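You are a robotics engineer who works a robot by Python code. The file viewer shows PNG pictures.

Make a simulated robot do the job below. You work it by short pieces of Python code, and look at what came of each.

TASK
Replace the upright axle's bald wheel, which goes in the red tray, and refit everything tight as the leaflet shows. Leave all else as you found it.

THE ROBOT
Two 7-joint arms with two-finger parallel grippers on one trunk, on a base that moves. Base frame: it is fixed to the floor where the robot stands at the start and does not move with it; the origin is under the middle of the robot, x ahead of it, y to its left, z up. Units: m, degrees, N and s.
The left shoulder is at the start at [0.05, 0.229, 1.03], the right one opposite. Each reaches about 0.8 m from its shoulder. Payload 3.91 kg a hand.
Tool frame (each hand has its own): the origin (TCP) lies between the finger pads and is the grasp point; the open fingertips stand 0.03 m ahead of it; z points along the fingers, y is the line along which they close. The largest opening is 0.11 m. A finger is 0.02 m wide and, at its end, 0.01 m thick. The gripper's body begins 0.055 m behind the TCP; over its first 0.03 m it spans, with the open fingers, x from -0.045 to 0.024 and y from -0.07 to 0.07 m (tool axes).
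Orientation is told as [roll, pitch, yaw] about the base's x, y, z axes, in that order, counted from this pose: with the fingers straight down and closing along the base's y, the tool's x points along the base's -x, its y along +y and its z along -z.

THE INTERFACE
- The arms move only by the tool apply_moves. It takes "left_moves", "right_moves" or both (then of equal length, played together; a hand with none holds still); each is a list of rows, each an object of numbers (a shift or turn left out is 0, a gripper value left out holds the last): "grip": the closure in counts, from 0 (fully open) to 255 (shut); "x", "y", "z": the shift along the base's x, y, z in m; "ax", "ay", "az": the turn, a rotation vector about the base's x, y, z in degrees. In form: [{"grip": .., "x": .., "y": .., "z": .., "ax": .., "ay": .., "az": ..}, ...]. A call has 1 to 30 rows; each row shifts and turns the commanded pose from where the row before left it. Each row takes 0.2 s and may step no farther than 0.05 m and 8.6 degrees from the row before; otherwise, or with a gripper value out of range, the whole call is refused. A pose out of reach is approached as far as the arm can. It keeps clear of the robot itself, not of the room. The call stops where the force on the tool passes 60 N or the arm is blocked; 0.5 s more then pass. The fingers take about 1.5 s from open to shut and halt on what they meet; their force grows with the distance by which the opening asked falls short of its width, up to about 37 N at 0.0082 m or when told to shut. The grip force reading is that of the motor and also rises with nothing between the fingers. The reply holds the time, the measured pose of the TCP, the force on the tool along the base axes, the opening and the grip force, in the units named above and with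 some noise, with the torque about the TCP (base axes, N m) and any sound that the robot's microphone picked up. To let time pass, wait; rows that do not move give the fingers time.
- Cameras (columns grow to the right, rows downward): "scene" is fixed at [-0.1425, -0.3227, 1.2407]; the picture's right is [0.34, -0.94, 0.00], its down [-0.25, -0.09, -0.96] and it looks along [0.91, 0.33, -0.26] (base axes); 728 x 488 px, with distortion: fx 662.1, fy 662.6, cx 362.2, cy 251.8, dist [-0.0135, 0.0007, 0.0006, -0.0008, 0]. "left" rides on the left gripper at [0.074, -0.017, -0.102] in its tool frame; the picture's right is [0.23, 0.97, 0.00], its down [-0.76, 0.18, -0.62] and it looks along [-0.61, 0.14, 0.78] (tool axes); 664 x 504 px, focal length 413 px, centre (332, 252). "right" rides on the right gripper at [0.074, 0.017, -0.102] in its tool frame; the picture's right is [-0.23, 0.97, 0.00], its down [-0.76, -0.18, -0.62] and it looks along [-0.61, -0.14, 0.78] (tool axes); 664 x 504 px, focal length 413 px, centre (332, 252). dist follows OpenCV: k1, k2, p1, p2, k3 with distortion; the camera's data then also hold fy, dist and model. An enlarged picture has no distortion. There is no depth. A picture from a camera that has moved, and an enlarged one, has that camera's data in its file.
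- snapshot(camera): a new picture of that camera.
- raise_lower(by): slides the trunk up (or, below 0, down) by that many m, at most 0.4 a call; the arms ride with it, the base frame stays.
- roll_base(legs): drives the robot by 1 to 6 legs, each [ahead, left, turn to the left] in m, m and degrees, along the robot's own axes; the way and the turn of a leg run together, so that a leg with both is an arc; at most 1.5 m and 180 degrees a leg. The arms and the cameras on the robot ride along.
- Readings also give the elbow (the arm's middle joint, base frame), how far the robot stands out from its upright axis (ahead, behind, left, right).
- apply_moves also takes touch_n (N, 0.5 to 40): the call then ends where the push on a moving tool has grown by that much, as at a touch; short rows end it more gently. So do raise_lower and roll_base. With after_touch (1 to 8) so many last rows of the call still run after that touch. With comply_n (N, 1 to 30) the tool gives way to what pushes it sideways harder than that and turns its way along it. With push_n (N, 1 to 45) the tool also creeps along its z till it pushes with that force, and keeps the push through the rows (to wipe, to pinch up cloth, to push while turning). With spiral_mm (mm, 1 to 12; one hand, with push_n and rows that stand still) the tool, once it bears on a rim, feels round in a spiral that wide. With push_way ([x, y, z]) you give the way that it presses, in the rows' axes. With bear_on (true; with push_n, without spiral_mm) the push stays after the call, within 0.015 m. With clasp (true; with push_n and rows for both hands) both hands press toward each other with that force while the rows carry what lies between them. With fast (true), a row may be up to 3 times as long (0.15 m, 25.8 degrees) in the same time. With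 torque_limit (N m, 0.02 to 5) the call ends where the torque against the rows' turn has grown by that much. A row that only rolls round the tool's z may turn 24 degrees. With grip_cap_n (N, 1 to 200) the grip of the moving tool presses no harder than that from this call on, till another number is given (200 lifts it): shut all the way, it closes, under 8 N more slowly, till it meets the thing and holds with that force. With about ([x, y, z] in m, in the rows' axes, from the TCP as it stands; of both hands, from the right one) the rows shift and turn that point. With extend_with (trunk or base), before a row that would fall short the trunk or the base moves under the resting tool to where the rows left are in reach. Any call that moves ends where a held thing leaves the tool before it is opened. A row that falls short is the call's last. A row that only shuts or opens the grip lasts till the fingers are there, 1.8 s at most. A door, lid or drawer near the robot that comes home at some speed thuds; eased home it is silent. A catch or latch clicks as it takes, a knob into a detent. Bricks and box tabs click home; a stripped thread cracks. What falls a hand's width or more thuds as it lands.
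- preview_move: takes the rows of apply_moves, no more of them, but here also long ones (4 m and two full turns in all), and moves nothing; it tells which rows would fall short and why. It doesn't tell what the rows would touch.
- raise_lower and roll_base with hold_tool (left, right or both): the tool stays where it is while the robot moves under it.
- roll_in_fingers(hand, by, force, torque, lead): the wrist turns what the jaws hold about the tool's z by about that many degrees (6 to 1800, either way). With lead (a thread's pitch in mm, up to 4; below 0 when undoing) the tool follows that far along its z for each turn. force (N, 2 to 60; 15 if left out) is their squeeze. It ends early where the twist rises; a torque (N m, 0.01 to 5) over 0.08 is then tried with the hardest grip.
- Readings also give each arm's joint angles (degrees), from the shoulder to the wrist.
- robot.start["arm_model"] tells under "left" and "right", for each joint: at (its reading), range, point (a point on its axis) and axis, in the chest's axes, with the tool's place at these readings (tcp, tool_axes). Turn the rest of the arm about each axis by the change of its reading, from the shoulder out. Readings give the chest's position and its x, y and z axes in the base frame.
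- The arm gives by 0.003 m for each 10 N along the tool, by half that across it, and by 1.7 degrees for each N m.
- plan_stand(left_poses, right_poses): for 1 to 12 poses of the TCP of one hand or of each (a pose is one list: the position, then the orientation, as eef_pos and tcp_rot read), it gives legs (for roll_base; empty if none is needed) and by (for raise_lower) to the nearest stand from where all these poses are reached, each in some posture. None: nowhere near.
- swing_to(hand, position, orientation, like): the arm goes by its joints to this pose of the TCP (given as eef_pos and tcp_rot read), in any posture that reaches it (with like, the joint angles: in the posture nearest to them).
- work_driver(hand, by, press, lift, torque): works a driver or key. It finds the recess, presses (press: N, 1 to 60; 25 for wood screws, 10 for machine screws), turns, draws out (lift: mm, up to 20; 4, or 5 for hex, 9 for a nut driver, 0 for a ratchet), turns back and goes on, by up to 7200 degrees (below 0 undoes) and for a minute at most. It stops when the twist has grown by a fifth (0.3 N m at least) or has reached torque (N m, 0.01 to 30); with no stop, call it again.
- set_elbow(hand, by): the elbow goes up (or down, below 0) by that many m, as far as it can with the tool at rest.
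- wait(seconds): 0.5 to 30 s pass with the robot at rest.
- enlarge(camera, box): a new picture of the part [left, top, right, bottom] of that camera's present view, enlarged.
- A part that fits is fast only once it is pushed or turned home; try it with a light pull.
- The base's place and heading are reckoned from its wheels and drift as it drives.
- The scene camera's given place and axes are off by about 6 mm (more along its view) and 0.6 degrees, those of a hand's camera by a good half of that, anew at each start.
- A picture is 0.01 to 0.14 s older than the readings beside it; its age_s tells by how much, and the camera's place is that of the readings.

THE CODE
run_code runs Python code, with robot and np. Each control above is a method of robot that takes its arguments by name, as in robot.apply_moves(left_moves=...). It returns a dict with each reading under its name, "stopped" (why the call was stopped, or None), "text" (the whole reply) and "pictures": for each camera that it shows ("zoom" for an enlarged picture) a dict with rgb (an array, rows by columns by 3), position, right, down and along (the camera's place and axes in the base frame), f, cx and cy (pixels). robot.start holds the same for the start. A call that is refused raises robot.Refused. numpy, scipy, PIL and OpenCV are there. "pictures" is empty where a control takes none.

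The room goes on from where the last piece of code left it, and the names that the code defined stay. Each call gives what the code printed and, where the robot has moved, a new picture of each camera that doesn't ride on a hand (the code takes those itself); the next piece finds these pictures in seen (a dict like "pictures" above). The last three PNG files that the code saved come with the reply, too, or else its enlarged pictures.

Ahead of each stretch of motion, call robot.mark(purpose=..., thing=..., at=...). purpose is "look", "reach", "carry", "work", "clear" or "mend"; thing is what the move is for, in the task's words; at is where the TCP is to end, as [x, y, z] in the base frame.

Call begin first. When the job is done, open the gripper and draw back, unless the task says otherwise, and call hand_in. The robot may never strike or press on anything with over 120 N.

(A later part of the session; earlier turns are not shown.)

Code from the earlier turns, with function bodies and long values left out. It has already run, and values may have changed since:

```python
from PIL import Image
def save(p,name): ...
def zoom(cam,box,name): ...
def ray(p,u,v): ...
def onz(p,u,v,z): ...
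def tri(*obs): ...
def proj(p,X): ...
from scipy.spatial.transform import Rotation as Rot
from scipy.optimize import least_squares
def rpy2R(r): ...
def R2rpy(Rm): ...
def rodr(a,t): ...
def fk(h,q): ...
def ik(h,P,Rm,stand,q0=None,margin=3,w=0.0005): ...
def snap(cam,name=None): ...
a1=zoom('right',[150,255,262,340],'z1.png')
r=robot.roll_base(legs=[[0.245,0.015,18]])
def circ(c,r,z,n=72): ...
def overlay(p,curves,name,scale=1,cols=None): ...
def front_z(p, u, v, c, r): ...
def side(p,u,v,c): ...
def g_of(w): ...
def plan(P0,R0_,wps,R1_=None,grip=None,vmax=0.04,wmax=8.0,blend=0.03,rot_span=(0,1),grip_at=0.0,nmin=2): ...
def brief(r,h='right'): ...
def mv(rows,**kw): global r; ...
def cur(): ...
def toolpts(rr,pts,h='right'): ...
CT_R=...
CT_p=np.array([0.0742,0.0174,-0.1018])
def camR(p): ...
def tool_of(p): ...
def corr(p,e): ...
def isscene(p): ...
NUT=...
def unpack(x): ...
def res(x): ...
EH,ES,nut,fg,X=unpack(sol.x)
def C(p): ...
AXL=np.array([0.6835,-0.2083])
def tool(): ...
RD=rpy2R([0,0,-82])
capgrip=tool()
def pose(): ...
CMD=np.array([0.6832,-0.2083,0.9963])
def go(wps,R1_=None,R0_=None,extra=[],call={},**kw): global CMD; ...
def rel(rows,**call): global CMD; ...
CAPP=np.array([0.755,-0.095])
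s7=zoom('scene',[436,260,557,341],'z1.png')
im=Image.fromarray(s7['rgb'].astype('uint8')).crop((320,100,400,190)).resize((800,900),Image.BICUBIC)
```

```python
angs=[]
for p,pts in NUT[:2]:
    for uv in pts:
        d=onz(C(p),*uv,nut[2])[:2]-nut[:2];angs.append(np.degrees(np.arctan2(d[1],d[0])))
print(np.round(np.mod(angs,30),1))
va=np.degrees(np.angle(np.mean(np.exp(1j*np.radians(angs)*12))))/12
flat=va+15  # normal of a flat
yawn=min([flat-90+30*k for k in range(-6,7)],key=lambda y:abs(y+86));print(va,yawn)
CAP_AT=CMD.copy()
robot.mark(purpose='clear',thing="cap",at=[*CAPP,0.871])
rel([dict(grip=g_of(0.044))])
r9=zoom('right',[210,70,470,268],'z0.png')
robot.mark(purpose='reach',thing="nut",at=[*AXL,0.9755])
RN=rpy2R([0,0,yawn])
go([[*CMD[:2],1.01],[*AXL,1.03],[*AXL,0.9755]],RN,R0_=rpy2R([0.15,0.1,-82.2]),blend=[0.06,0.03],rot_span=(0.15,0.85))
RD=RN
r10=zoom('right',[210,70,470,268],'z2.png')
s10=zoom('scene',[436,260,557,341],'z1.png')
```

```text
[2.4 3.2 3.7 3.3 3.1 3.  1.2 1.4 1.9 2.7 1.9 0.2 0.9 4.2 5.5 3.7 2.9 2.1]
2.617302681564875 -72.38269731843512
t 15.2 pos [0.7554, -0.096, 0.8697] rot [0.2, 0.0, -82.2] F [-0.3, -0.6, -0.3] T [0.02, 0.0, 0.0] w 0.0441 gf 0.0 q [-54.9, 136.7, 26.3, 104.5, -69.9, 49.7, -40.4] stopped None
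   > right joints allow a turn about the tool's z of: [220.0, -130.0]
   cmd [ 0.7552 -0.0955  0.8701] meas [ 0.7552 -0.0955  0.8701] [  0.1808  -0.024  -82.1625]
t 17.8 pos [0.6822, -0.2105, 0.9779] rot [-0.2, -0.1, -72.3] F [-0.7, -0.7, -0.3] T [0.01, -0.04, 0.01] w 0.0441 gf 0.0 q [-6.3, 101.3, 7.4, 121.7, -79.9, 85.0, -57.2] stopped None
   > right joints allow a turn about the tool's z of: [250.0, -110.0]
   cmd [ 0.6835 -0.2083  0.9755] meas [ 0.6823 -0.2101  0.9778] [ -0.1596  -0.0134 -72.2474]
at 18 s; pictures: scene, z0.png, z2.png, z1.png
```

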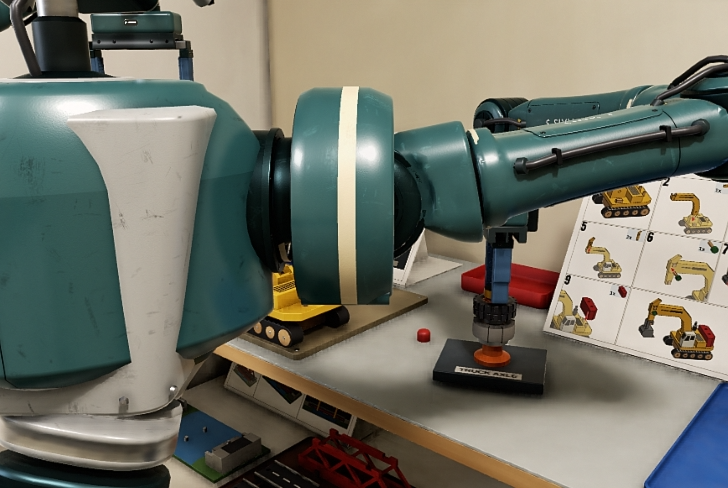

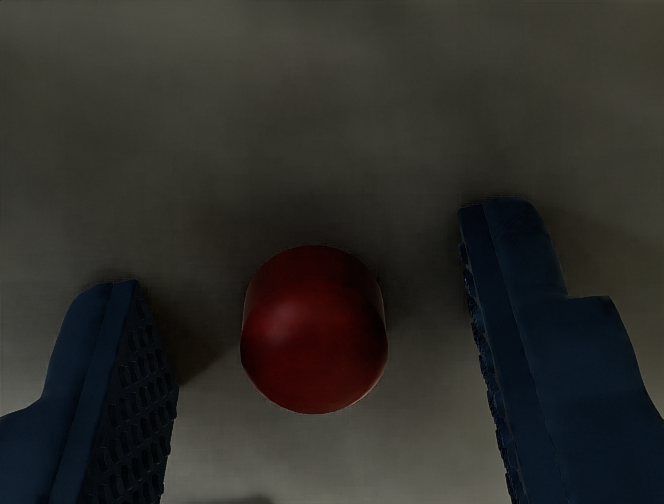

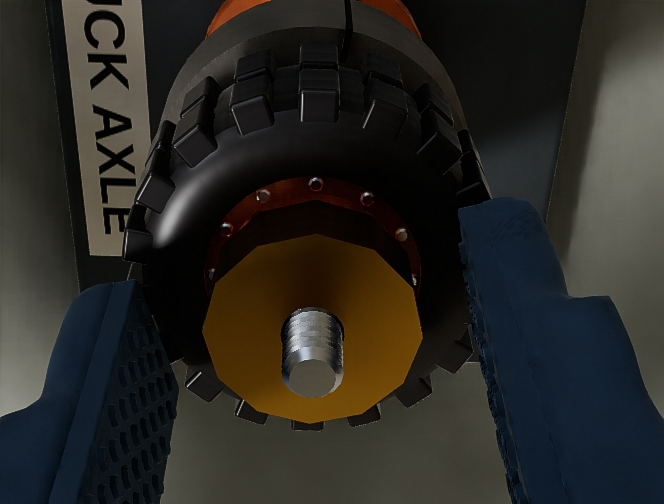

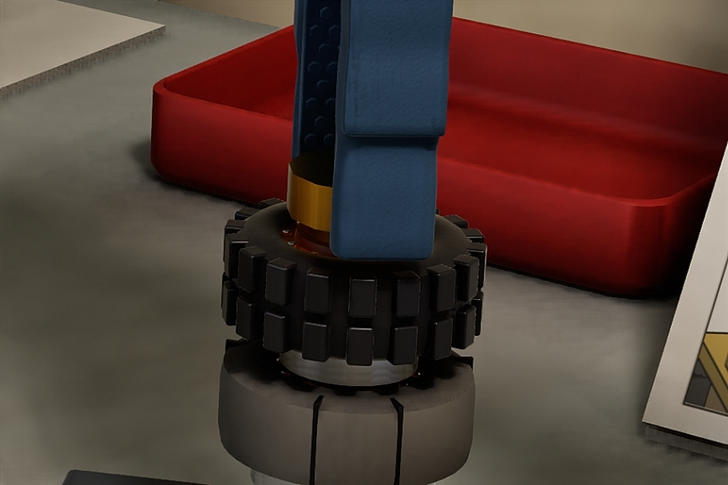

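```python
def T(p):
    """camera in tool coordinates (calibrated)"""
    q=dict(p);q['position']=CT_p.copy();q['right'],q['down'],q['along']=CT_R.T
    return corr(q,EH)
def fitpoly(q,pts,n,rad=None,z=None,x0=(0,0,0.02)):
    pts=np.array(pts,float)
    def model(x):
        t=x[3]+np.arange(n)*2*np.pi/n; R_=rad if rad else x[2]; Z=x[2] if rad else z
        return np.c_[x[0]+R_*np.cos(t),x[1]+R_*np.sin(t),np.full(n,Z)]
    def f(x):
        uv=proj(q,model(x));d=pts[:,None]-uv[None];i=np.linalg.norm(d,axis=2).argmin(1)
        return d[np.arange(len(pts)),i].ravel()
    best=min([least_squares(f,[*x0,a0],x_scale=[.001,.001,.001,.1]) for a0 in np.linspace(0,2*np.pi/n,5)[:-1]],key=lambda s:s.cost)
    return best.x[:3],np.degrees(best.x[3])%(360/n),np.sqrt(2*best.cost/len(pts))
pts=[(314,234),(258,246),(216,281),(202,330),(214,379),(256,409),(309,423),(362,412),(404,381),(423,336),(413,288),(372,249)]
ft=fitpoly(T(r10),pts,12,rad=0.015);print(ft, RD@ft[0])
print(fitpoly(C(r10),pts,12,rad=0.015,x0=(*AXL,0.956)))
print(r['right_elbow'],r['chest position'],r['robot x, y, heading'])
```

```text
(array([0.0007, 0.0006, 0.0212]), np.float64(14.969333773025161), np.float64(1.7775964915455718)) [ 0.0003  0.0008 -0.0212]
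(array([ 0.6827, -0.2088,  0.9566]), np.float64(2.869984626890549), np.float64(1.7842878073477646))
[0.4761, -0.4307, 1.19] [0.2411, 0.0563, 1.13] [0.2429, 0.0565, 17.7]
at 18 s; pictures: none, as the robot has not moved
```

```python
CMD=np.array([0.6832,-0.2091,0.9777])
robot.mark(purpose='reach',thing="nut",at=[*AXL,0.9757])
rel([dict(x=0.0003,y=0.0008,z=-0.002),dict(grip=255)])
r11=zoom('right',[210,70,470,268],'z0.png')
robot.mark(purpose='work',thing="nut",at=[*AXL,0.9757])
rel([dict(az=3),dict(az=4),dict(az=4),dict(az=3)],torque_limit=1.0)
r12=zoom('right',[210,70,470,268],'z2.png')
s12=zoom('scene',[420,255,570,400],'z1.png')
```

```text
t 18.6 pos [0.6834, -0.2084, 0.9749] rot [-0.3, -0.2, -72.3] F [-1.3, -0.2, 0.1] T [0.0, 0.05, -0.01] w 0.0281 gf 36.8 q [-8.0, 102.1, 8.1, 121.7, -79.8, 83.8, -57.0] stopped None
   > right joints allow a turn about the tool's z of: [250.0, -110.0]
   cmd [ 0.6835 -0.2083  0.9757] meas [ 0.6833 -0.208   0.975 ] [ -0.2029  -0.125  -72.3077]
t 19.7 pos [0.6832, -0.2084, 0.9749] rot [-0.3, -0.1, -59.0] F [-4.0, -2.9, 2.8] T [-0.01, 0.0, -0.23] w 0.0281 gf 36.9 q [-8.7, 102.0, 8.8, 121.7, -80.0, 84.1, -70.1] stopped None
   > right joints allow a turn about the tool's z of: [260.0, -100.0]
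   cmd [ 0.6835 -0.2083  0.9757] meas [ 0.6822 -0.2077  0.9751] [ -0.2898  -0.0935 -59.0064]
at 20 s; pictures: scene, z0.png, z2.png, z1.png
```

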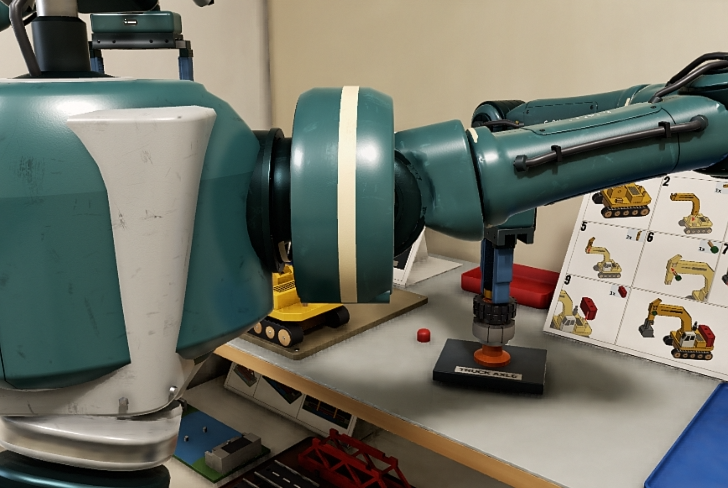

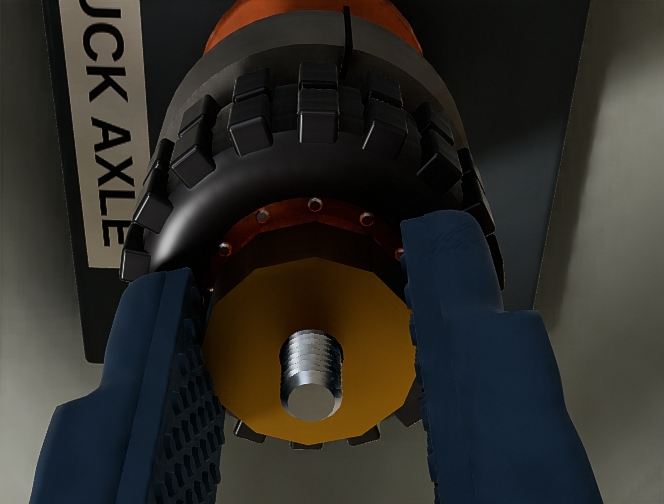

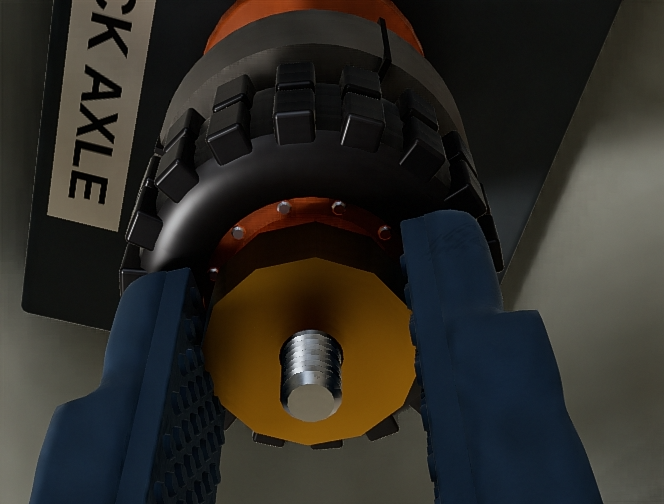

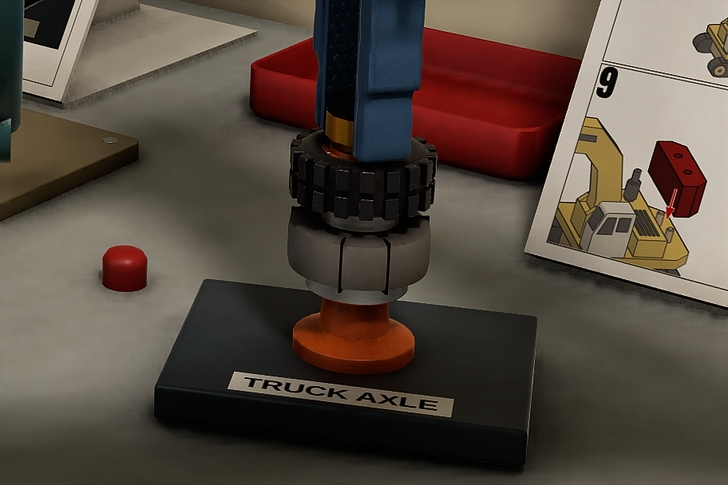

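```python
robot.mark(purpose='work',thing="nut",at=[*AXL,0.977])
r=robot.roll_in_fingers(hand='right',by=-360,lead=-1.25,torque=0.6,force=20);brief(r)
P,Rm=pose();print(P,R2rpy(Rm))
r13=zoom('right',[210,70,470,268],'z2.png')
s13=zoom('scene',[436,260,557,341],'z1.png')
```

```text
t 36.1 pos [0.6818, -0.2084, 0.9774] rot [0.1, -0.3, -58.5] F [-0.3, 0.0, -0.6] T [0.02, 0.02, 0.0] w 0.0445 gf 0.0 q [-5.8, 104.0, 5.3, 121.8, -78.8, 82.2, -71.3] stopped None
   > fingers rolled: -360.0
   > strokes: 3
[ 0.6829 -0.2085  0.9774] [  0.0411  -0.2701 -58.4603]
at 36 s; pictures: scene, z2.png, z1.png
```

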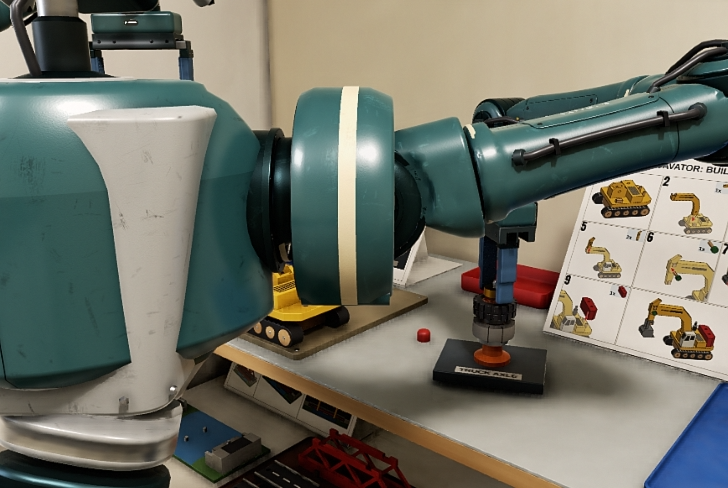

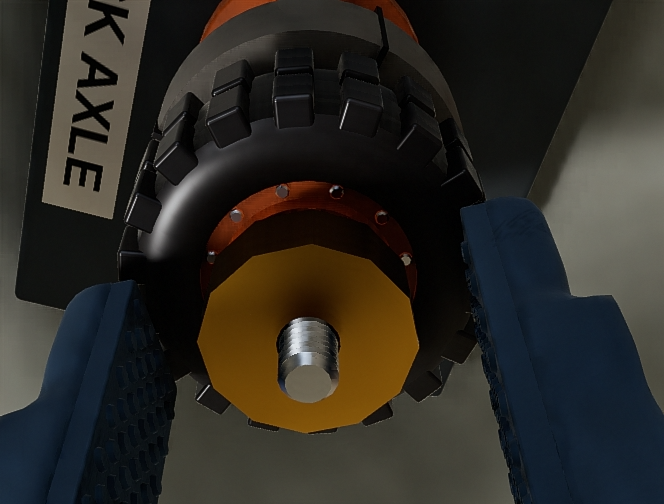

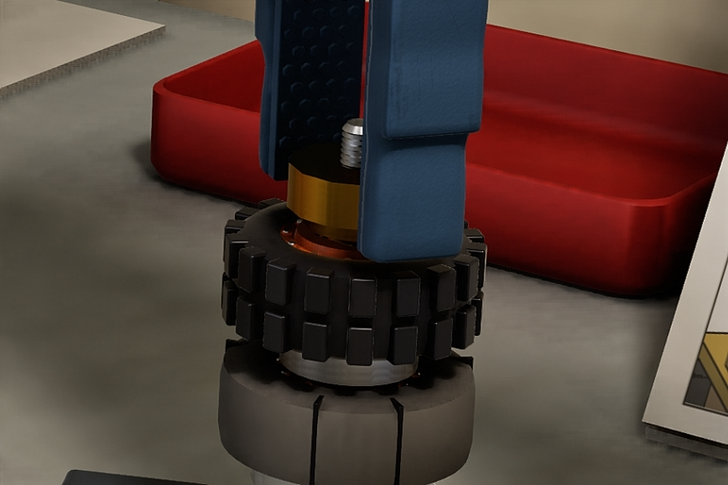

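```python
import time
pts=[(311,244),(254,255),(211,291),(197,340),(210,389),(251,420),(305,433),(358,421),(400,390),(419,345),(409,297),(369,259)]
print(fitpoly(T(r13),pts,12,rad=0.015))
robot.mark(purpose='work',thing="nut",at=[*AXL,0.9835])
t0=time.time()
r=robot.roll_in_fingers(hand='right',by=-1800,lead=-1.25,force=15);brief(r)
print('wall',time.time()-t0)
P,Rm=pose();print(P,R2rpy(Rm))
r14=zoom('right',[210,70,470,268],'z2.png')
s14=zoom('scene',[436,260,557,341],'z1.png')
```

```text
(array([ 0.0002, -0.0001,  0.0196]), np.float64(15.034058317962742), np.float64(1.7053848398255511))
t 81.1 pos [0.6843, -0.2085, 0.9869] rot [0.0, -0.2, 21.9] F [-0.5, -0.1, -0.8] T [-0.01, 0.01, -0.01] w 0.0284 gf 13.5 q [-5.7, 101.4, 8.4, 121.4, -79.1, 86.0, -151.5] stopped it has come off its thread and is still held
   > fingers rolled: -1160.0
   > strokes: 7
   > stopped: it has come off its thread and is still held
wall 37.23375082015991
[ 0.6841 -0.2087  0.9866] [-0.0027 -0.2654 21.8678]
at 81 s; pictures: scene, z2.png, z1.png
```

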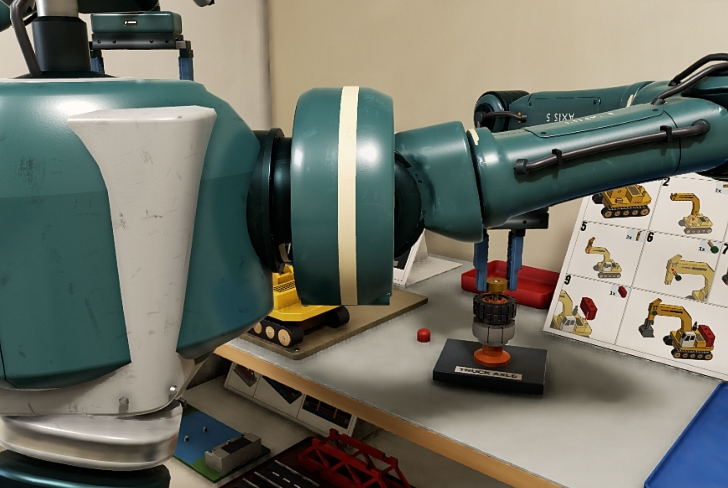

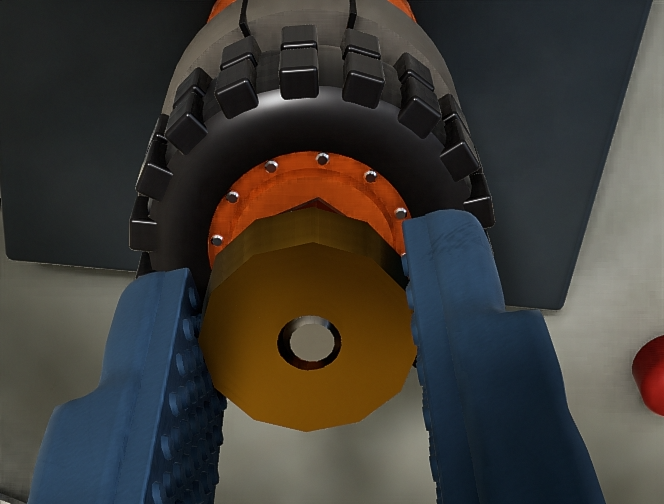

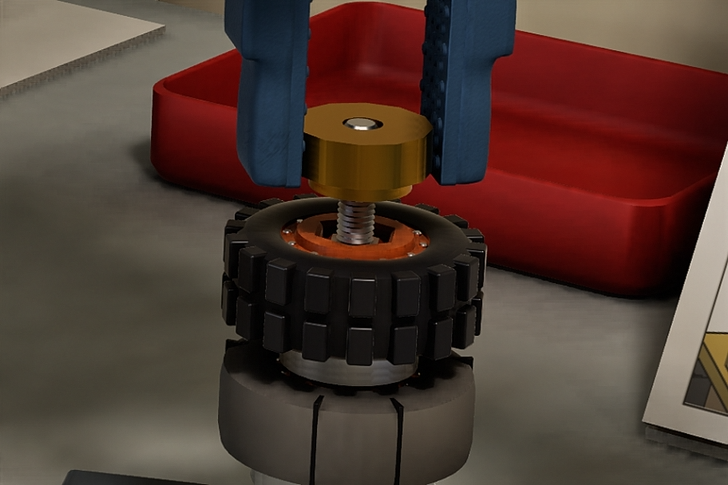

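```python
pts=[(311,242),(255,254),(212,288),(198,338),(210,387),(251,418),(306,431),(359,419),(400,389),(410,295),(369,257)]
ft=fitpoly(T(r14),pts,12,rad=0.015);print(ft)
CMD=P.copy();RD=rpy2R([0,-0.1,21.8])
NUTP=np.array([0.71,-0.335]);RNP=rpy2R([0,0,-8])
robot.mark(purpose='carry',thing="nut",at=[*NUTP,0.8727])
go([[*CMD[:2],1.035],[*NUTP,1.015],[*NUTP,0.877]],RNP,blend=[0.022,0.06],rot_span=(0.15,0.85))
RD=RNP
rel([dict(z=-0.0012)]*8,touch_n=2.5)
r15=zoom('right',[210,70,470,268],'z2.png')
s15=zoom('scene',[436,260,557,341],'z1.png')
```

```text
(array([ 0.0003, -0.    ,  0.0199]), np.float64(15.151968426428974), np.float64(2.030660416465803))
t 83.4 pos [0.7111, -0.3364, 0.8796] rot [-0.1, 0.0, -7.6] F [0.2, 0.3, -0.4] T [-0.05, -0.03, 0.0] w 0.0283 gf 35.9 q [22.4, 100.8, -42.5, 105.1, -85.2, 68.4, -146.2] stopped None
   > right joints allow a turn about the tool's z of: [320.0, -20.0]
   cmd [ 0.71  -0.335  0.877] meas [ 0.7106 -0.336   0.8797] [-0.1126 -0.0924 -7.6026]
t 85.3 pos [0.7097, -0.3355, 0.8719] rot [-0.1, 0.0, -7.6] F [-0.5, -1.4, 0.5] T [0.0, 0.05, 0.0] w 0.0283 gf 35.4 q [22.0, 100.2, -42.9, 104.7, -85.8, 67.8, -146.2] stopped stopped in row 7 (right hand): the force on the tool changed by as much as was asked; the commanded pose now lies on the row's line, as far along as the tool got
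   > right joints allow a turn about the tool's z of: [320.0, -20.0]
   > stopped in row 7 (right hand): the force on the tool changed by as much as was asked; the commanded pose now lies on the row's line, as far along as the tool got
   cmd [ 0.71   -0.335   0.8674] meas [ 0.7102 -0.3356  0.8728] [-0.1033 -0.0386 -7.5623]
at 85 s; pictures: scene, z2.png, z1.png
```

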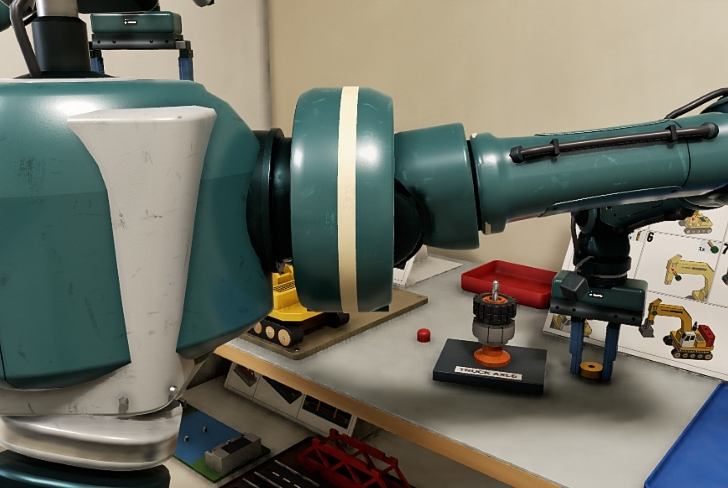

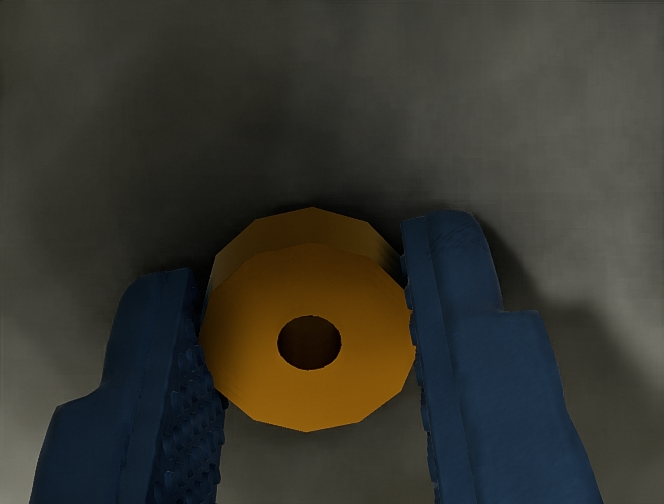

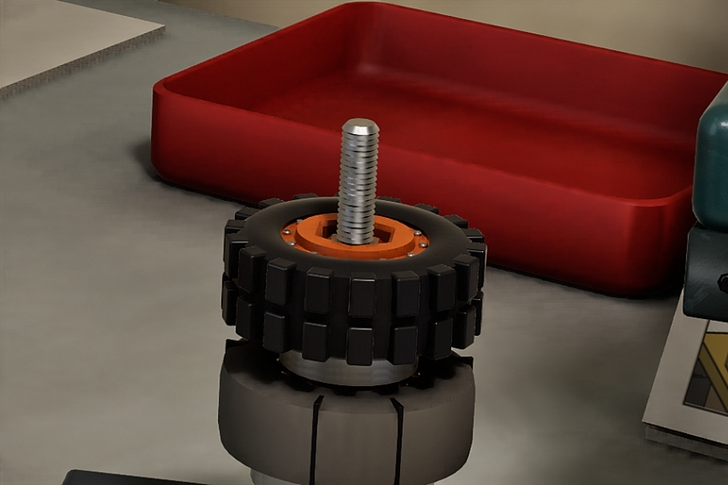

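```python
def polar(p,uv,z,c=AXL):
    d=onz(C(p),*uv,z)[:2]-c;return round(float(np.linalg.norm(d)),4),round(float(np.degrees(np.arctan2(d[1],d[0]))),1)
print('hexv',polar(r14,(318,198),0.9425))
for uv in [(299,69),(363,77),(234,84),(419,104),(181,122)]: print(polar(r14,uv,0.941))
for uv in [(270,165),(321,158),(370,176),(232,196),(400,213),(216,240)]: print('bolt',polar(r14,uv,0.9415))
print(r['right_elbow'])
hexpts=[(318,266),(350,282),(353,308),(321,318),(287,301),(286,275)]
for z in (0.860,0.864,0.868):
    print(fitpoly(C(a1),hexpts,6,z=z,x0=(0.63,-0.52,0.009)))
Image.fromarray(s15['rgb'].astype('uint8')).crop((270,190,450,280)).resize((1080,540),Image.BICUBIC).save('z1.png')
```

```text
hexv (0.0096, -175.4)
(0.0279, -167.3)
(0.0276, 174.3)
(0.028, -148.2)
(0.0273, 155.8)
(0.0277, -128.8)
bolt (0.0156, -147.5)
bolt (0.0154, -175.5)
bolt (0.015, 155.3)
bolt (0.0153, -119.6)
bolt (0.0146, 126.1)
bolt (0.015, -90.3)
[0.4506, -0.4421, 1.1748]
(array([ 0.6395, -0.5306,  0.0093]), np.float64(38.280827568067394), np.float64(0.7450190283764754))
(array([ 0.6351, -0.5256,  0.0084]), np.float64(18.534749555672438), np.float64(12.224548967142246))
(array([ 0.6323, -0.5253,  0.0091]), np.float64(38.280827358196056), np.float64(0.74501902837633))
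at 85 s; pictures: z1.png
```

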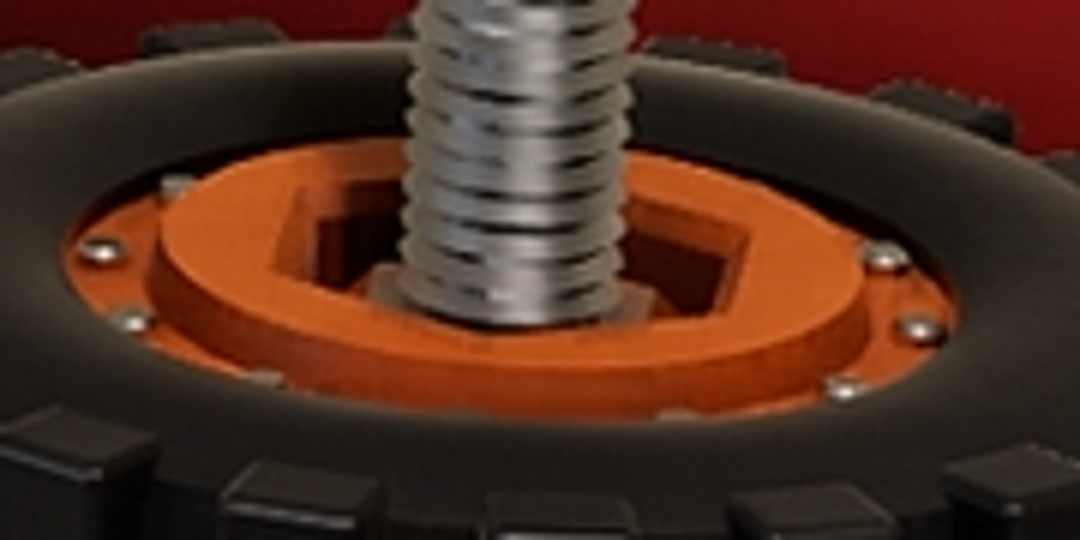

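```python
NUT_AT=CMD.copy()
robot.mark(purpose='clear',thing="nut",at=[*NUTP,0.873])
rel([dict(grip=g_of(0.046))])
r16=zoom('right',[210,70,470,268],'z0.png')
RW=rpy2R([0,0,-17])
robot.mark(purpose='reach',thing="upper wheel",at=[*AXL,0.954])
go([[*CMD[:2],1.0],[*AXL,1.04],[*AXL,0.9535]],RW,R0_=rpy2R([-0.1,-0.05,-7.7]),blend=[0.055,0.035],rot_span=(0.15,0.85),grip=g_of(0.074),grip_at=0.15)
RD=RW
r17=zoom('right',[190,70,490,298],'z2.png')
s17=zoom('scene',[436,260,557,341],'z1.png')
```

```text
t 85.9 pos [0.7097, -0.3354, 0.8719] rot [-0.1, 0.0, -7.6] F [-0.5, 0.0, -0.2] T [-0.01, 0.01, 0.01] w 0.0464 gf 0.1 q [22.0, 100.2, -42.9, 104.7, -85.7, 67.8, -146.2] stopped None
   > right joints allow a turn about the tool's z of: [320.0, -20.0]
   cmd [ 0.7102 -0.3356  0.8728] meas [ 0.7102 -0.3355  0.8728] [-0.0968 -0.0349 -7.5613]
t 88.5 pos [0.6826, -0.2074, 0.9506] rot [0.2, 0.0, -16.9] F [0.0, 0.6, 0.0] T [-0.01, -0.01, 0.01] w 0.0741 gf 0.0 q [-10.3, 100.7, 6.2, 122.3, -83.1, 80.6, -112.0] stopped None
   > right joints allow a turn about the tool's z of: [310.0, -60.0]
   cmd [ 0.6835 -0.2083  0.9535] meas [ 0.6828 -0.2077  0.9501] [  0.1829  -0.0192 -16.8554]
at 88 s; pictures: scene, z0.png, z2.png, z1.png
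```

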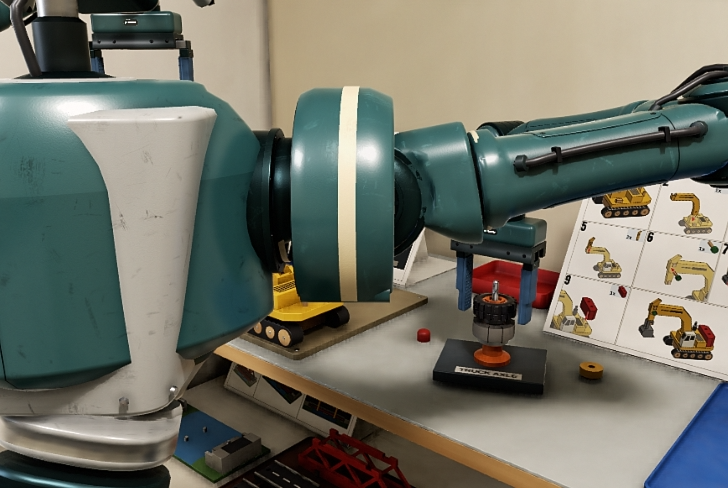

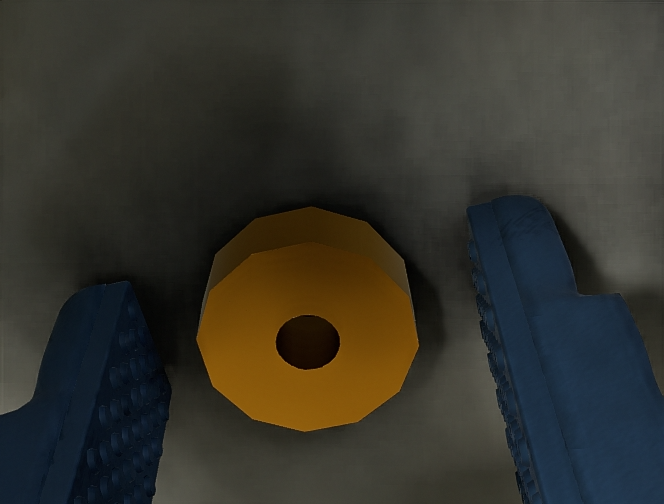

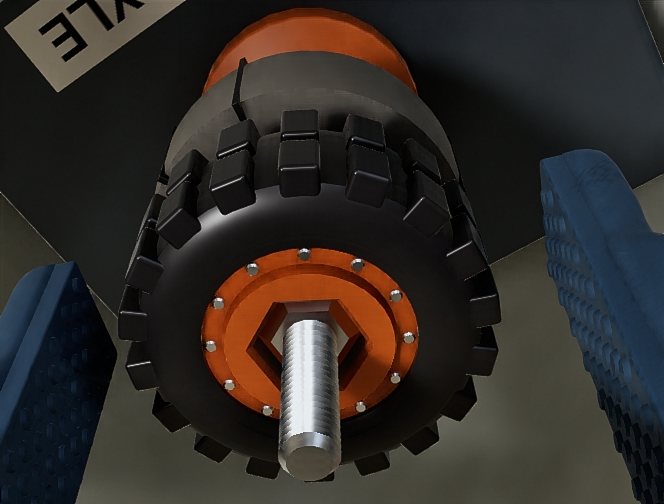

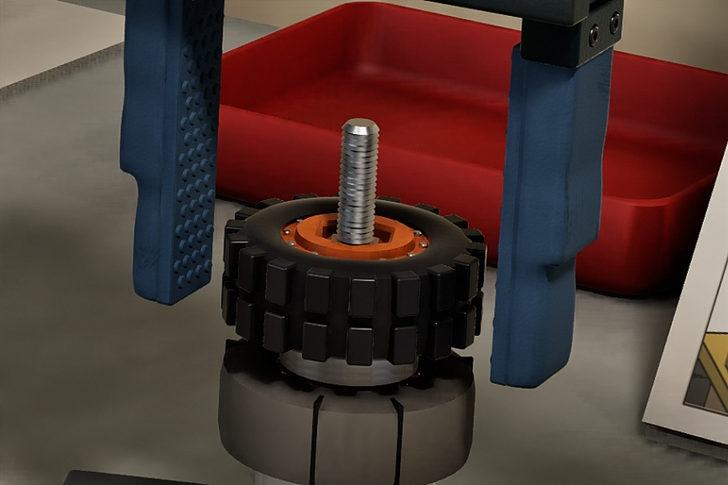

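```python
bolts=[(304,254),(358,263),(395,295),(409,337),(395,378),(360,406),(268,410),(230,385),(210,345),(219,302),(252,268)]
hx=[(274,302),(338,299),(369,344),(341,393),(246,350)]
print(fitpoly(T(r17),bolts,12,rad=0.015,x0=(0,0,0.01)))
print(fitpoly(T(r17),bolts,12,z=0.9501-0.9415,x0=(0,0,0.015)))
print(fitpoly(T(r17),hx,6,z=0.9501-0.9425,x0=(0,0,0.009)))
print(fitpoly(C(r17),hx,6,z=0.9425,x0=(*AXL,0.009)))
print(onz(C(r17),309,462,0.967),onz(T(r17),309,462,0.9501-0.967))
print(tool_of(r17)[0],r['chest position'])
t,Rt=pose()
for sg in (1,-1): print(proj(C(s17),t+Rt@[0.01,sg*0.0375,0.03]))
```

```text
(array([-0.0025, -0.001 ,  0.0122]), np.float64(10.37375452761077), np.float64(0.8349954354126717))
(array([-0.0001, -0.0004,  0.0145]), np.float64(10.373754516601679), np.float64(0.834995435412685))
(array([-0.0005, -0.0007,  0.0092]), np.float64(40.930348284937075), np.float64(2.0679858422009167))
(array([ 0.683 , -0.2087,  0.0091]), np.float64(2.201454404358161), np.float64(2.0647308029006335))
[ 0.6831 -0.2086  0.967 ] [-0.0007 -0.0006 -0.0169]
[ 0.6829 -0.2081  0.9496] [0.241, 0.0562, 1.1298]
[172.1861 302.7119]
[487.1242 377.9398]
at 88 s; pictures: none, as the robot has not moved
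```

```python
CMD=np.array([0.6830,-0.2078,0.9500])
robot.mark(purpose='reach',thing="upper wheel",at=[*AXL,0.9535])
rel([dict(x=0.0003,y=-0.0007,z=0.0035,grip=255),dict(grip=255),dict()])
r18=zoom('right',[190,70,490,298],'z0.png');W1_GRIP=pose()
assert r['right_grip_width']>0.05 and r['right_gripper_force']>15
W1P=np.array([0.615,-0.35])
robot.mark(purpose='carry',thing="upper wheel",at=[*W1P,0.873])
rows=[dict(z=0.004),dict(z=0.010),dict(z=0.016),dict(z=0.022)]
rows2=plan(CMD+[0,0,0.052],RD,[[*CMD[:2],1.035],[*W1P,1.015],[*W1P,0.876]],blend=[0.024,0.06],vmax=0.036)
rows=rows+rows2
print(robot.preview_move(right_moves=rows)['text'])
print([round(float(np.linalg.norm([q.get(k,0) for k in 'xyz'])),3) for q in rows])
```

```text
t 89.6 pos [0.6814, -0.2094, 0.9557] rot [0.1, -0.1, -16.9] F [0.3, 0.9, -0.1] T [0.01, 0.0, -0.02] w 0.0542 gf 37.0 q [-8.8, 100.5, 5.8, 122.4, -82.9, 81.8, -112.0] stopped None
   > right joints allow a turn about the tool's z of: [310.0, -60.0]
   cmd [ 0.6833 -0.2085  0.9535] meas [ 0.682  -0.2094  0.955 ] [  0.079   -0.1537 -16.9103]
every row is in reach
[0.004, 0.01, 0.016, 0.022, 0.013, 0.028, 0.036, 0.036, 0.035, 0.035, 0.035, 0.036, 0.028, 0.011]
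at 90 s; pictures: scene, z0.png
```

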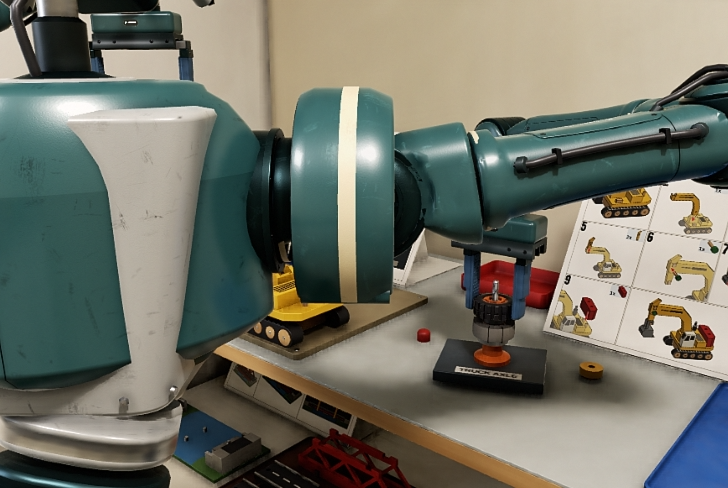

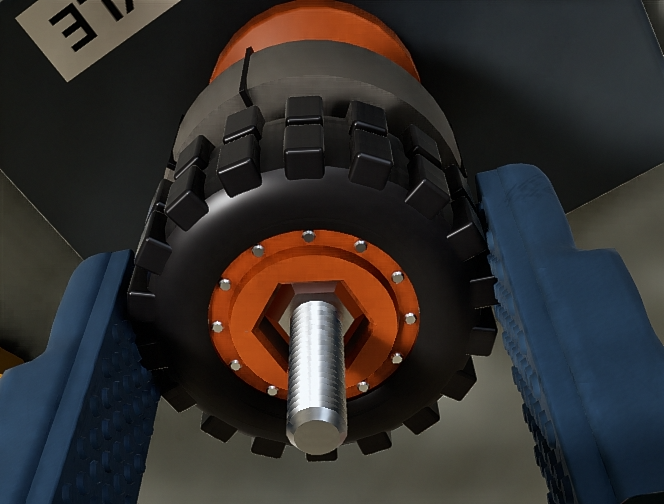

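```python
def plan2(P0,R0_,wps,R1_=None,grip=None,vmax=0.04,wmax=8.0,blend=0.03,rot_span=(0,1),grip_at=0.0,a0=0.006,a1=0.012):
    """as plan, with own ramps: steps grow by a0 a row and shrink by a1 a row"""
    fine=plan(P0,R0_,wps,None,vmax=0.002,blend=blend,nmin=int(sum(np.linalg.norm(np.diff(np.array([P0]+list(wps),float),axis=0),axis=1))/0.002)+4)
    path=np.array(P0,float)+np.r_[[[0,0,0]],np.cumsum([[q[k] for k in 'xyz'] for q in fine],0)]
    s=np.r_[0,np.cumsum(np.linalg.norm(np.diff(path,axis=0),axis=1))];Ltot=s[-1]
    rv=np.zeros(3) if R1_ is None else np.degrees(Rot.from_matrix(R1_@R0_.T).as_rotvec())
    n=2
    while True:
        k=np.arange(n)+0.7; v=np.minimum(vmax,np.minimum(k*a0,(n-k+0.4)*a1))
        u=np.r_[0,np.cumsum(v)]/v.sum()
        ur=np.clip((u-rot_span[0])/(rot_span[1]-rot_span[0]),0,1);dR=np.diff(ur)[:,None]*rv
        if v.sum()>=Ltot and np.linalg.norm(dR,axis=1).max()<=wmax: break
        n+=1
    P=np.array([np.interp(u*Ltot,s,path[:,j]) for j in range(3)]).T;dP=np.diff(P,axis=0)
    rows=[dict(x=float(p[0]),y=float(p[1]),z=float(p[2]),ax=float(w[0]),ay=float(w[1]),az=float(w[2])) for p,w in zip(dP,dR)]
    if grip is not None: rows[min(int(np.searchsorted(u,grip_at)),n-1)]['grip']=grip
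    return rows
def go2(wps,R1_=None,R0_=None,extra=[],call={},**kw):
    global RD
    rows=plan2(CMD,R0_ if R0_ is not None else RD,wps,R1_,**kw)+extra
    pv=robot.preview_move(right_moves=rows)['text']
    if 'every row is in reach' not in pv: print(pv); raise Exception('reach')
    rel(rows,**call)
    if R1_ is not None: RD=R1_
CMD=np.array([0.6830,-0.2088,0.9542])
go2([[*CMD[:2],1.04],[*W1P,1.02],[*W1P,0.878]],blend=[0.03,0.06])
rel([dict(z=-0.0012)]*10,touch_n=2.5)
r19=zoom('right',[190,70,490,298],'z2.png')
s19=zoom('scene',[436,270,557,351],'z1.png')
```

```text
t 93.2 pos [0.6134, -0.3501, 0.8776] rot [0.1, -0.1, -16.9] F [0.1, -0.1, 0.2] T [-0.04, 0.0, -0.02] w 0.0542 gf 36.6 q [41.9, 116.6, -71.0, 121.9, -85.6, 58.1, -137.6] stopped None
   > right joints allow a turn about the tool's z of: [310.0, -30.0]
   cmd [ 0.615 -0.35   0.878] meas [ 0.6141 -0.3494  0.8787] [  0.0947  -0.1018 -16.8165]
t 95.2 pos [0.6156, -0.3503, 0.873] rot [0.1, -0.1, -16.9] F [-1.1, -0.7, 0.6] T [0.04, 0.01, 0.01] w 0.0542 gf 36.9 q [41.5, 115.8, -71.4, 121.6, -86.3, 57.4, -137.1] stopped stopped in row 7 (right hand): the force on the tool changed by as much as was asked; the commanded pose now lies on the row's line, as far along as the tool got
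   > right joints allow a turn about the tool's z of: [310.0, -30.0]
   > stopped in row 7 (right hand): the force on the tool changed by as much as was asked; the commanded pose now lies on the row's line, as far along as the tool got
   cmd [ 0.615 -0.35   0.866] meas [ 0.6156 -0.3494  0.8733] [  0.1124  -0.1064 -16.8416]
at 95 s; pictures: scene, z2.png, z1.png
```

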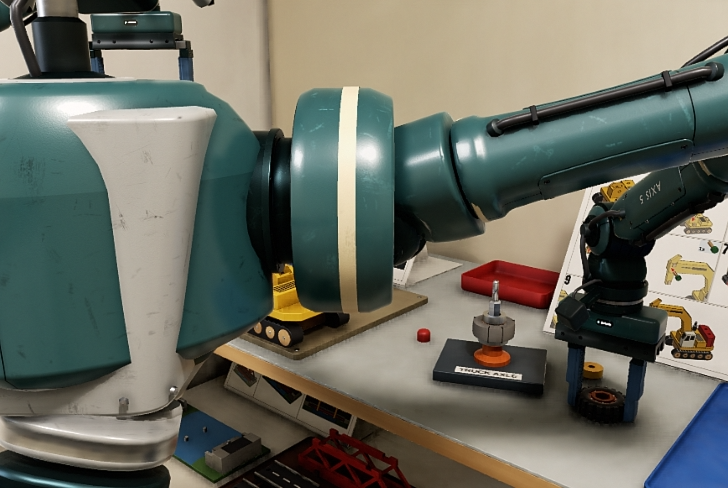

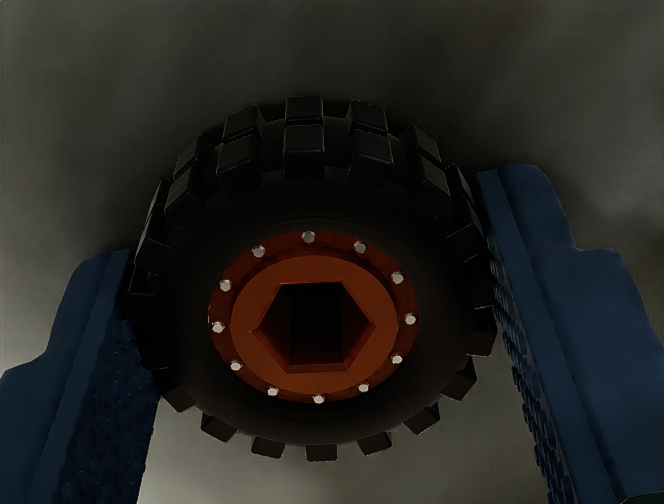

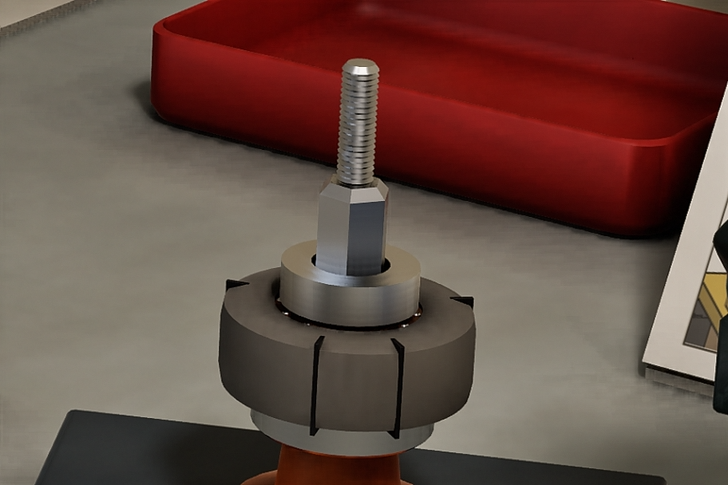

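```python
print('sp top',front_z(C(s19),349,288,AXL,0.015),'sp bot',front_z(C(s19),348,326,AXL,0.015),'hex top',front_z(C(s19),350,204,AXL,0.008),front_z(C(s19),352,189,AXL,0.0055))
for u,v in [(319,215),(387,215)]: print(side(C(s19),u,v,AXL))
W1_AT=CMD.copy()
robot.mark(purpose='clear',thing="upper wheel",at=[*W1P,0.8735])
rel([dict(grip=g_of(0.072))])
r20=zoom('right',[190,70,490,298],'z0.png')
RS=rpy2R([0,0,-5])
robot.mark(purpose='reach',thing="spacer",at=[*AXL,0.944])
go2([[*CMD[:2],1.0],[*AXL,1.04],[*AXL,0.948]],RS,R0_=rpy2R([0.1,-0.1,-16.9]),blend=[0.055,0.035],rot_span=(0.15,0.85),grip=g_of(0.044),grip_at=0.3,a0=0.014)
r21=zoom('right',[210,70,470,268],'z2.png')
s21=zoom('scene',[436,270,557,351],'z1.png')
```

```text
sp top [ 0.6687 -0.2105  0.9206] sp bot [ 0.6687 -0.2107  0.9118] hex top [ 0.6755 -0.2088  0.9373] [ 0.678  -0.2087  0.9399]
[ 0.6825 -0.2012  0.9314]
[ 0.6844 -0.2157  0.9324]
t 95.7 pos [0.6156, -0.3502, 0.8729] rot [0.1, -0.1, -16.9] F [0.3, 0.0, 0.0] T [0.0, 0.03, 0.02] w 0.0724 gf 0.1 q [41.5, 115.8, -71.4, 121.6, -86.3, 57.4, -137.1] stopped None
   > right joints allow a turn about the tool's z of: [310.0, -30.0]
   cmd [ 0.6156 -0.3494  0.8733] meas [ 0.6156 -0.3493  0.8732] [  0.1174  -0.1066 -16.8359]
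t 98.5 pos [0.6806, -0.2098, 0.9493] rot [-0.2, 0.1, -5.2] F [-0.5, 0.3, 0.0] T [0.0, 0.01, -0.02] w 0.0445 gf 0.1 q [29.2, 86.6, -25.6, 122.6, -90.6, 94.8, -122.8] stopped None
   > right joints allow a turn about the tool's z of: [290.0, -50.0]
   cmd [ 0.6835 -0.2083  0.948 ] meas [ 0.6807 -0.2096  0.9495] [-0.2046  0.0779 -5.1984]
at 98 s; pictures: scene, z0.png, z2.png, z1.png
```

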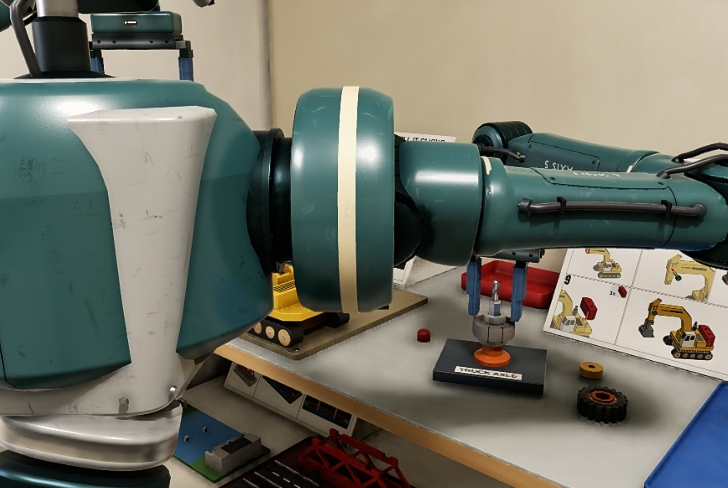

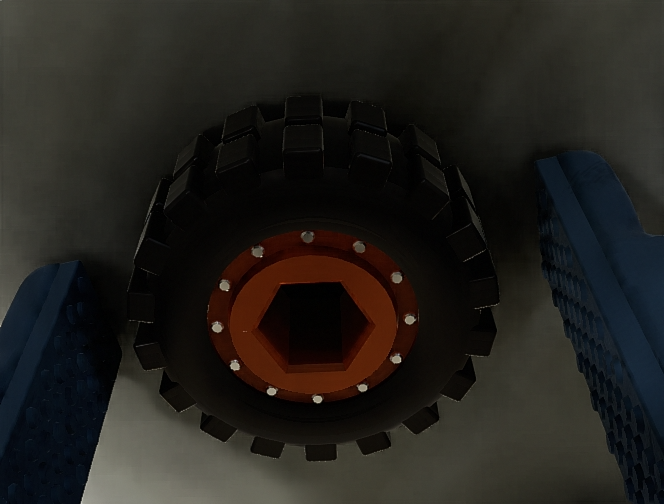

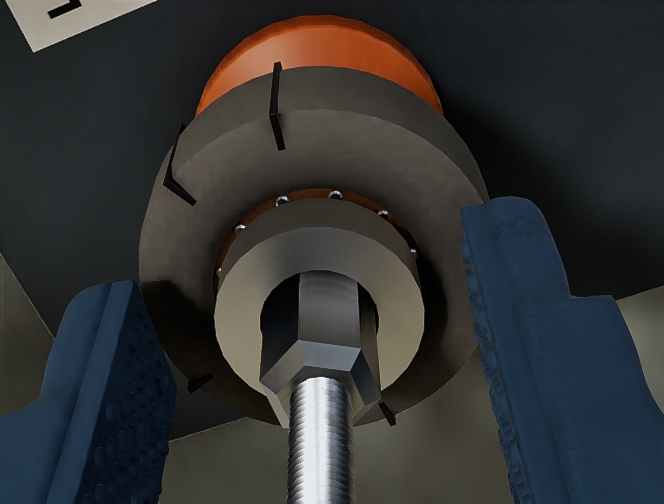

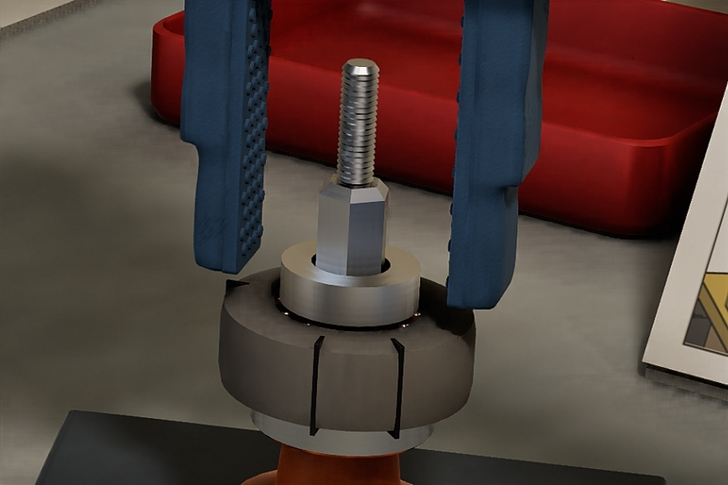

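```python
def fitcirc(q,pts,z):
    X=np.array([onz(q,u,v,z)[:2] for u,v in pts])
    s=least_squares(lambda x:np.linalg.norm(X-x[:2],axis=1)-x[2],[*X.mean(0),0.01],x_scale=0.001)
    return s.x,np.sqrt(2*s.cost/len(X))
sp=[(215,315),(425,318),(319,226),(245,254),(394,254),(232,365),(405,370)]
print(fitcirc(C(r21),sp,0.9205),fitcirc(T(r21),sp,0.9495-0.9205))
hv=[(297,341),(361,348),(259,381),(381,392)]
print([polar(r21,uv,0.9373) for uv in hv])
print(fitpoly(C(r21),hv,6,z=0.9373,x0=(*AXL,0.008)))
t,Rt=pose()
for sg in (1,-1): print(proj(C(s21),t+Rt@[0.01,sg*0.0227,0.03]))
print(r['right_elbow'])
zz=zoom('scene',[380,120,480,187],'z1.png')
```

```text
(array([ 0.6834, -0.2088,  0.015 ]), np.float64(8.059588809949155e-05)) (array([-0.0025,  0.001 ,  0.015 ]), np.float64(8.980058898229245e-05))
[(0.0081, -173.0), (0.0078, 125.2), (0.0086, -116.7), (0.0075, 67.9)]
(array([ 0.6832, -0.2086,  0.008 ]), np.float64(4.355147096938002), np.float64(1.8163664836750981))
[240.2646 273.0943]
[446.9627 304.1498]
[0.4809, -0.4301, 1.1165]
at 98 s; pictures: z1.png
```

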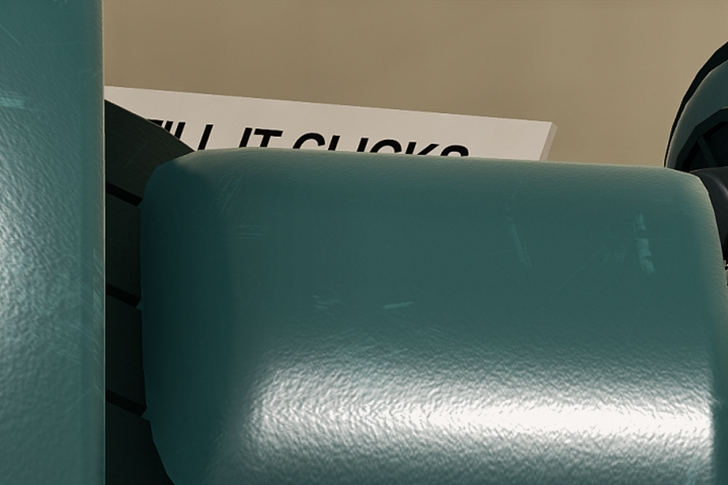

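```python
CMD=np.array([0.6808,-0.2095,0.9495])
robot.mark(purpose='reach',thing="spacer",at=[*AXL,0.9435])
rel([dict(x=0.0026,y=0.0008,z=-0.004),dict(z=-0.002),dict(grip=255)])
r22=zoom('right',[210,70,470,268],'z2.png')
s22=zoom('scene',[436,270,557,351],'z1.png')
```

```text
t 99.8 pos [0.6859, -0.2092, 0.9434] rot [-0.2, 0.1, -5.2] F [-0.2, 0.4, 0.5] T [-0.03, -0.01, 0.01] w 0.0285 gf 37.1 q [29.1, 85.1, -26.0, 121.6, -92.1, 95.1, -123.1] stopped None
   > right joints allow a turn about the tool's z of: [290.0, -40.0]
   cmd [ 0.6834 -0.2087  0.9435] meas [ 0.6857 -0.209   0.9436] [-0.2198  0.0668 -5.1654]
at 100 s; pictures: scene, z2.png, z1.png
```

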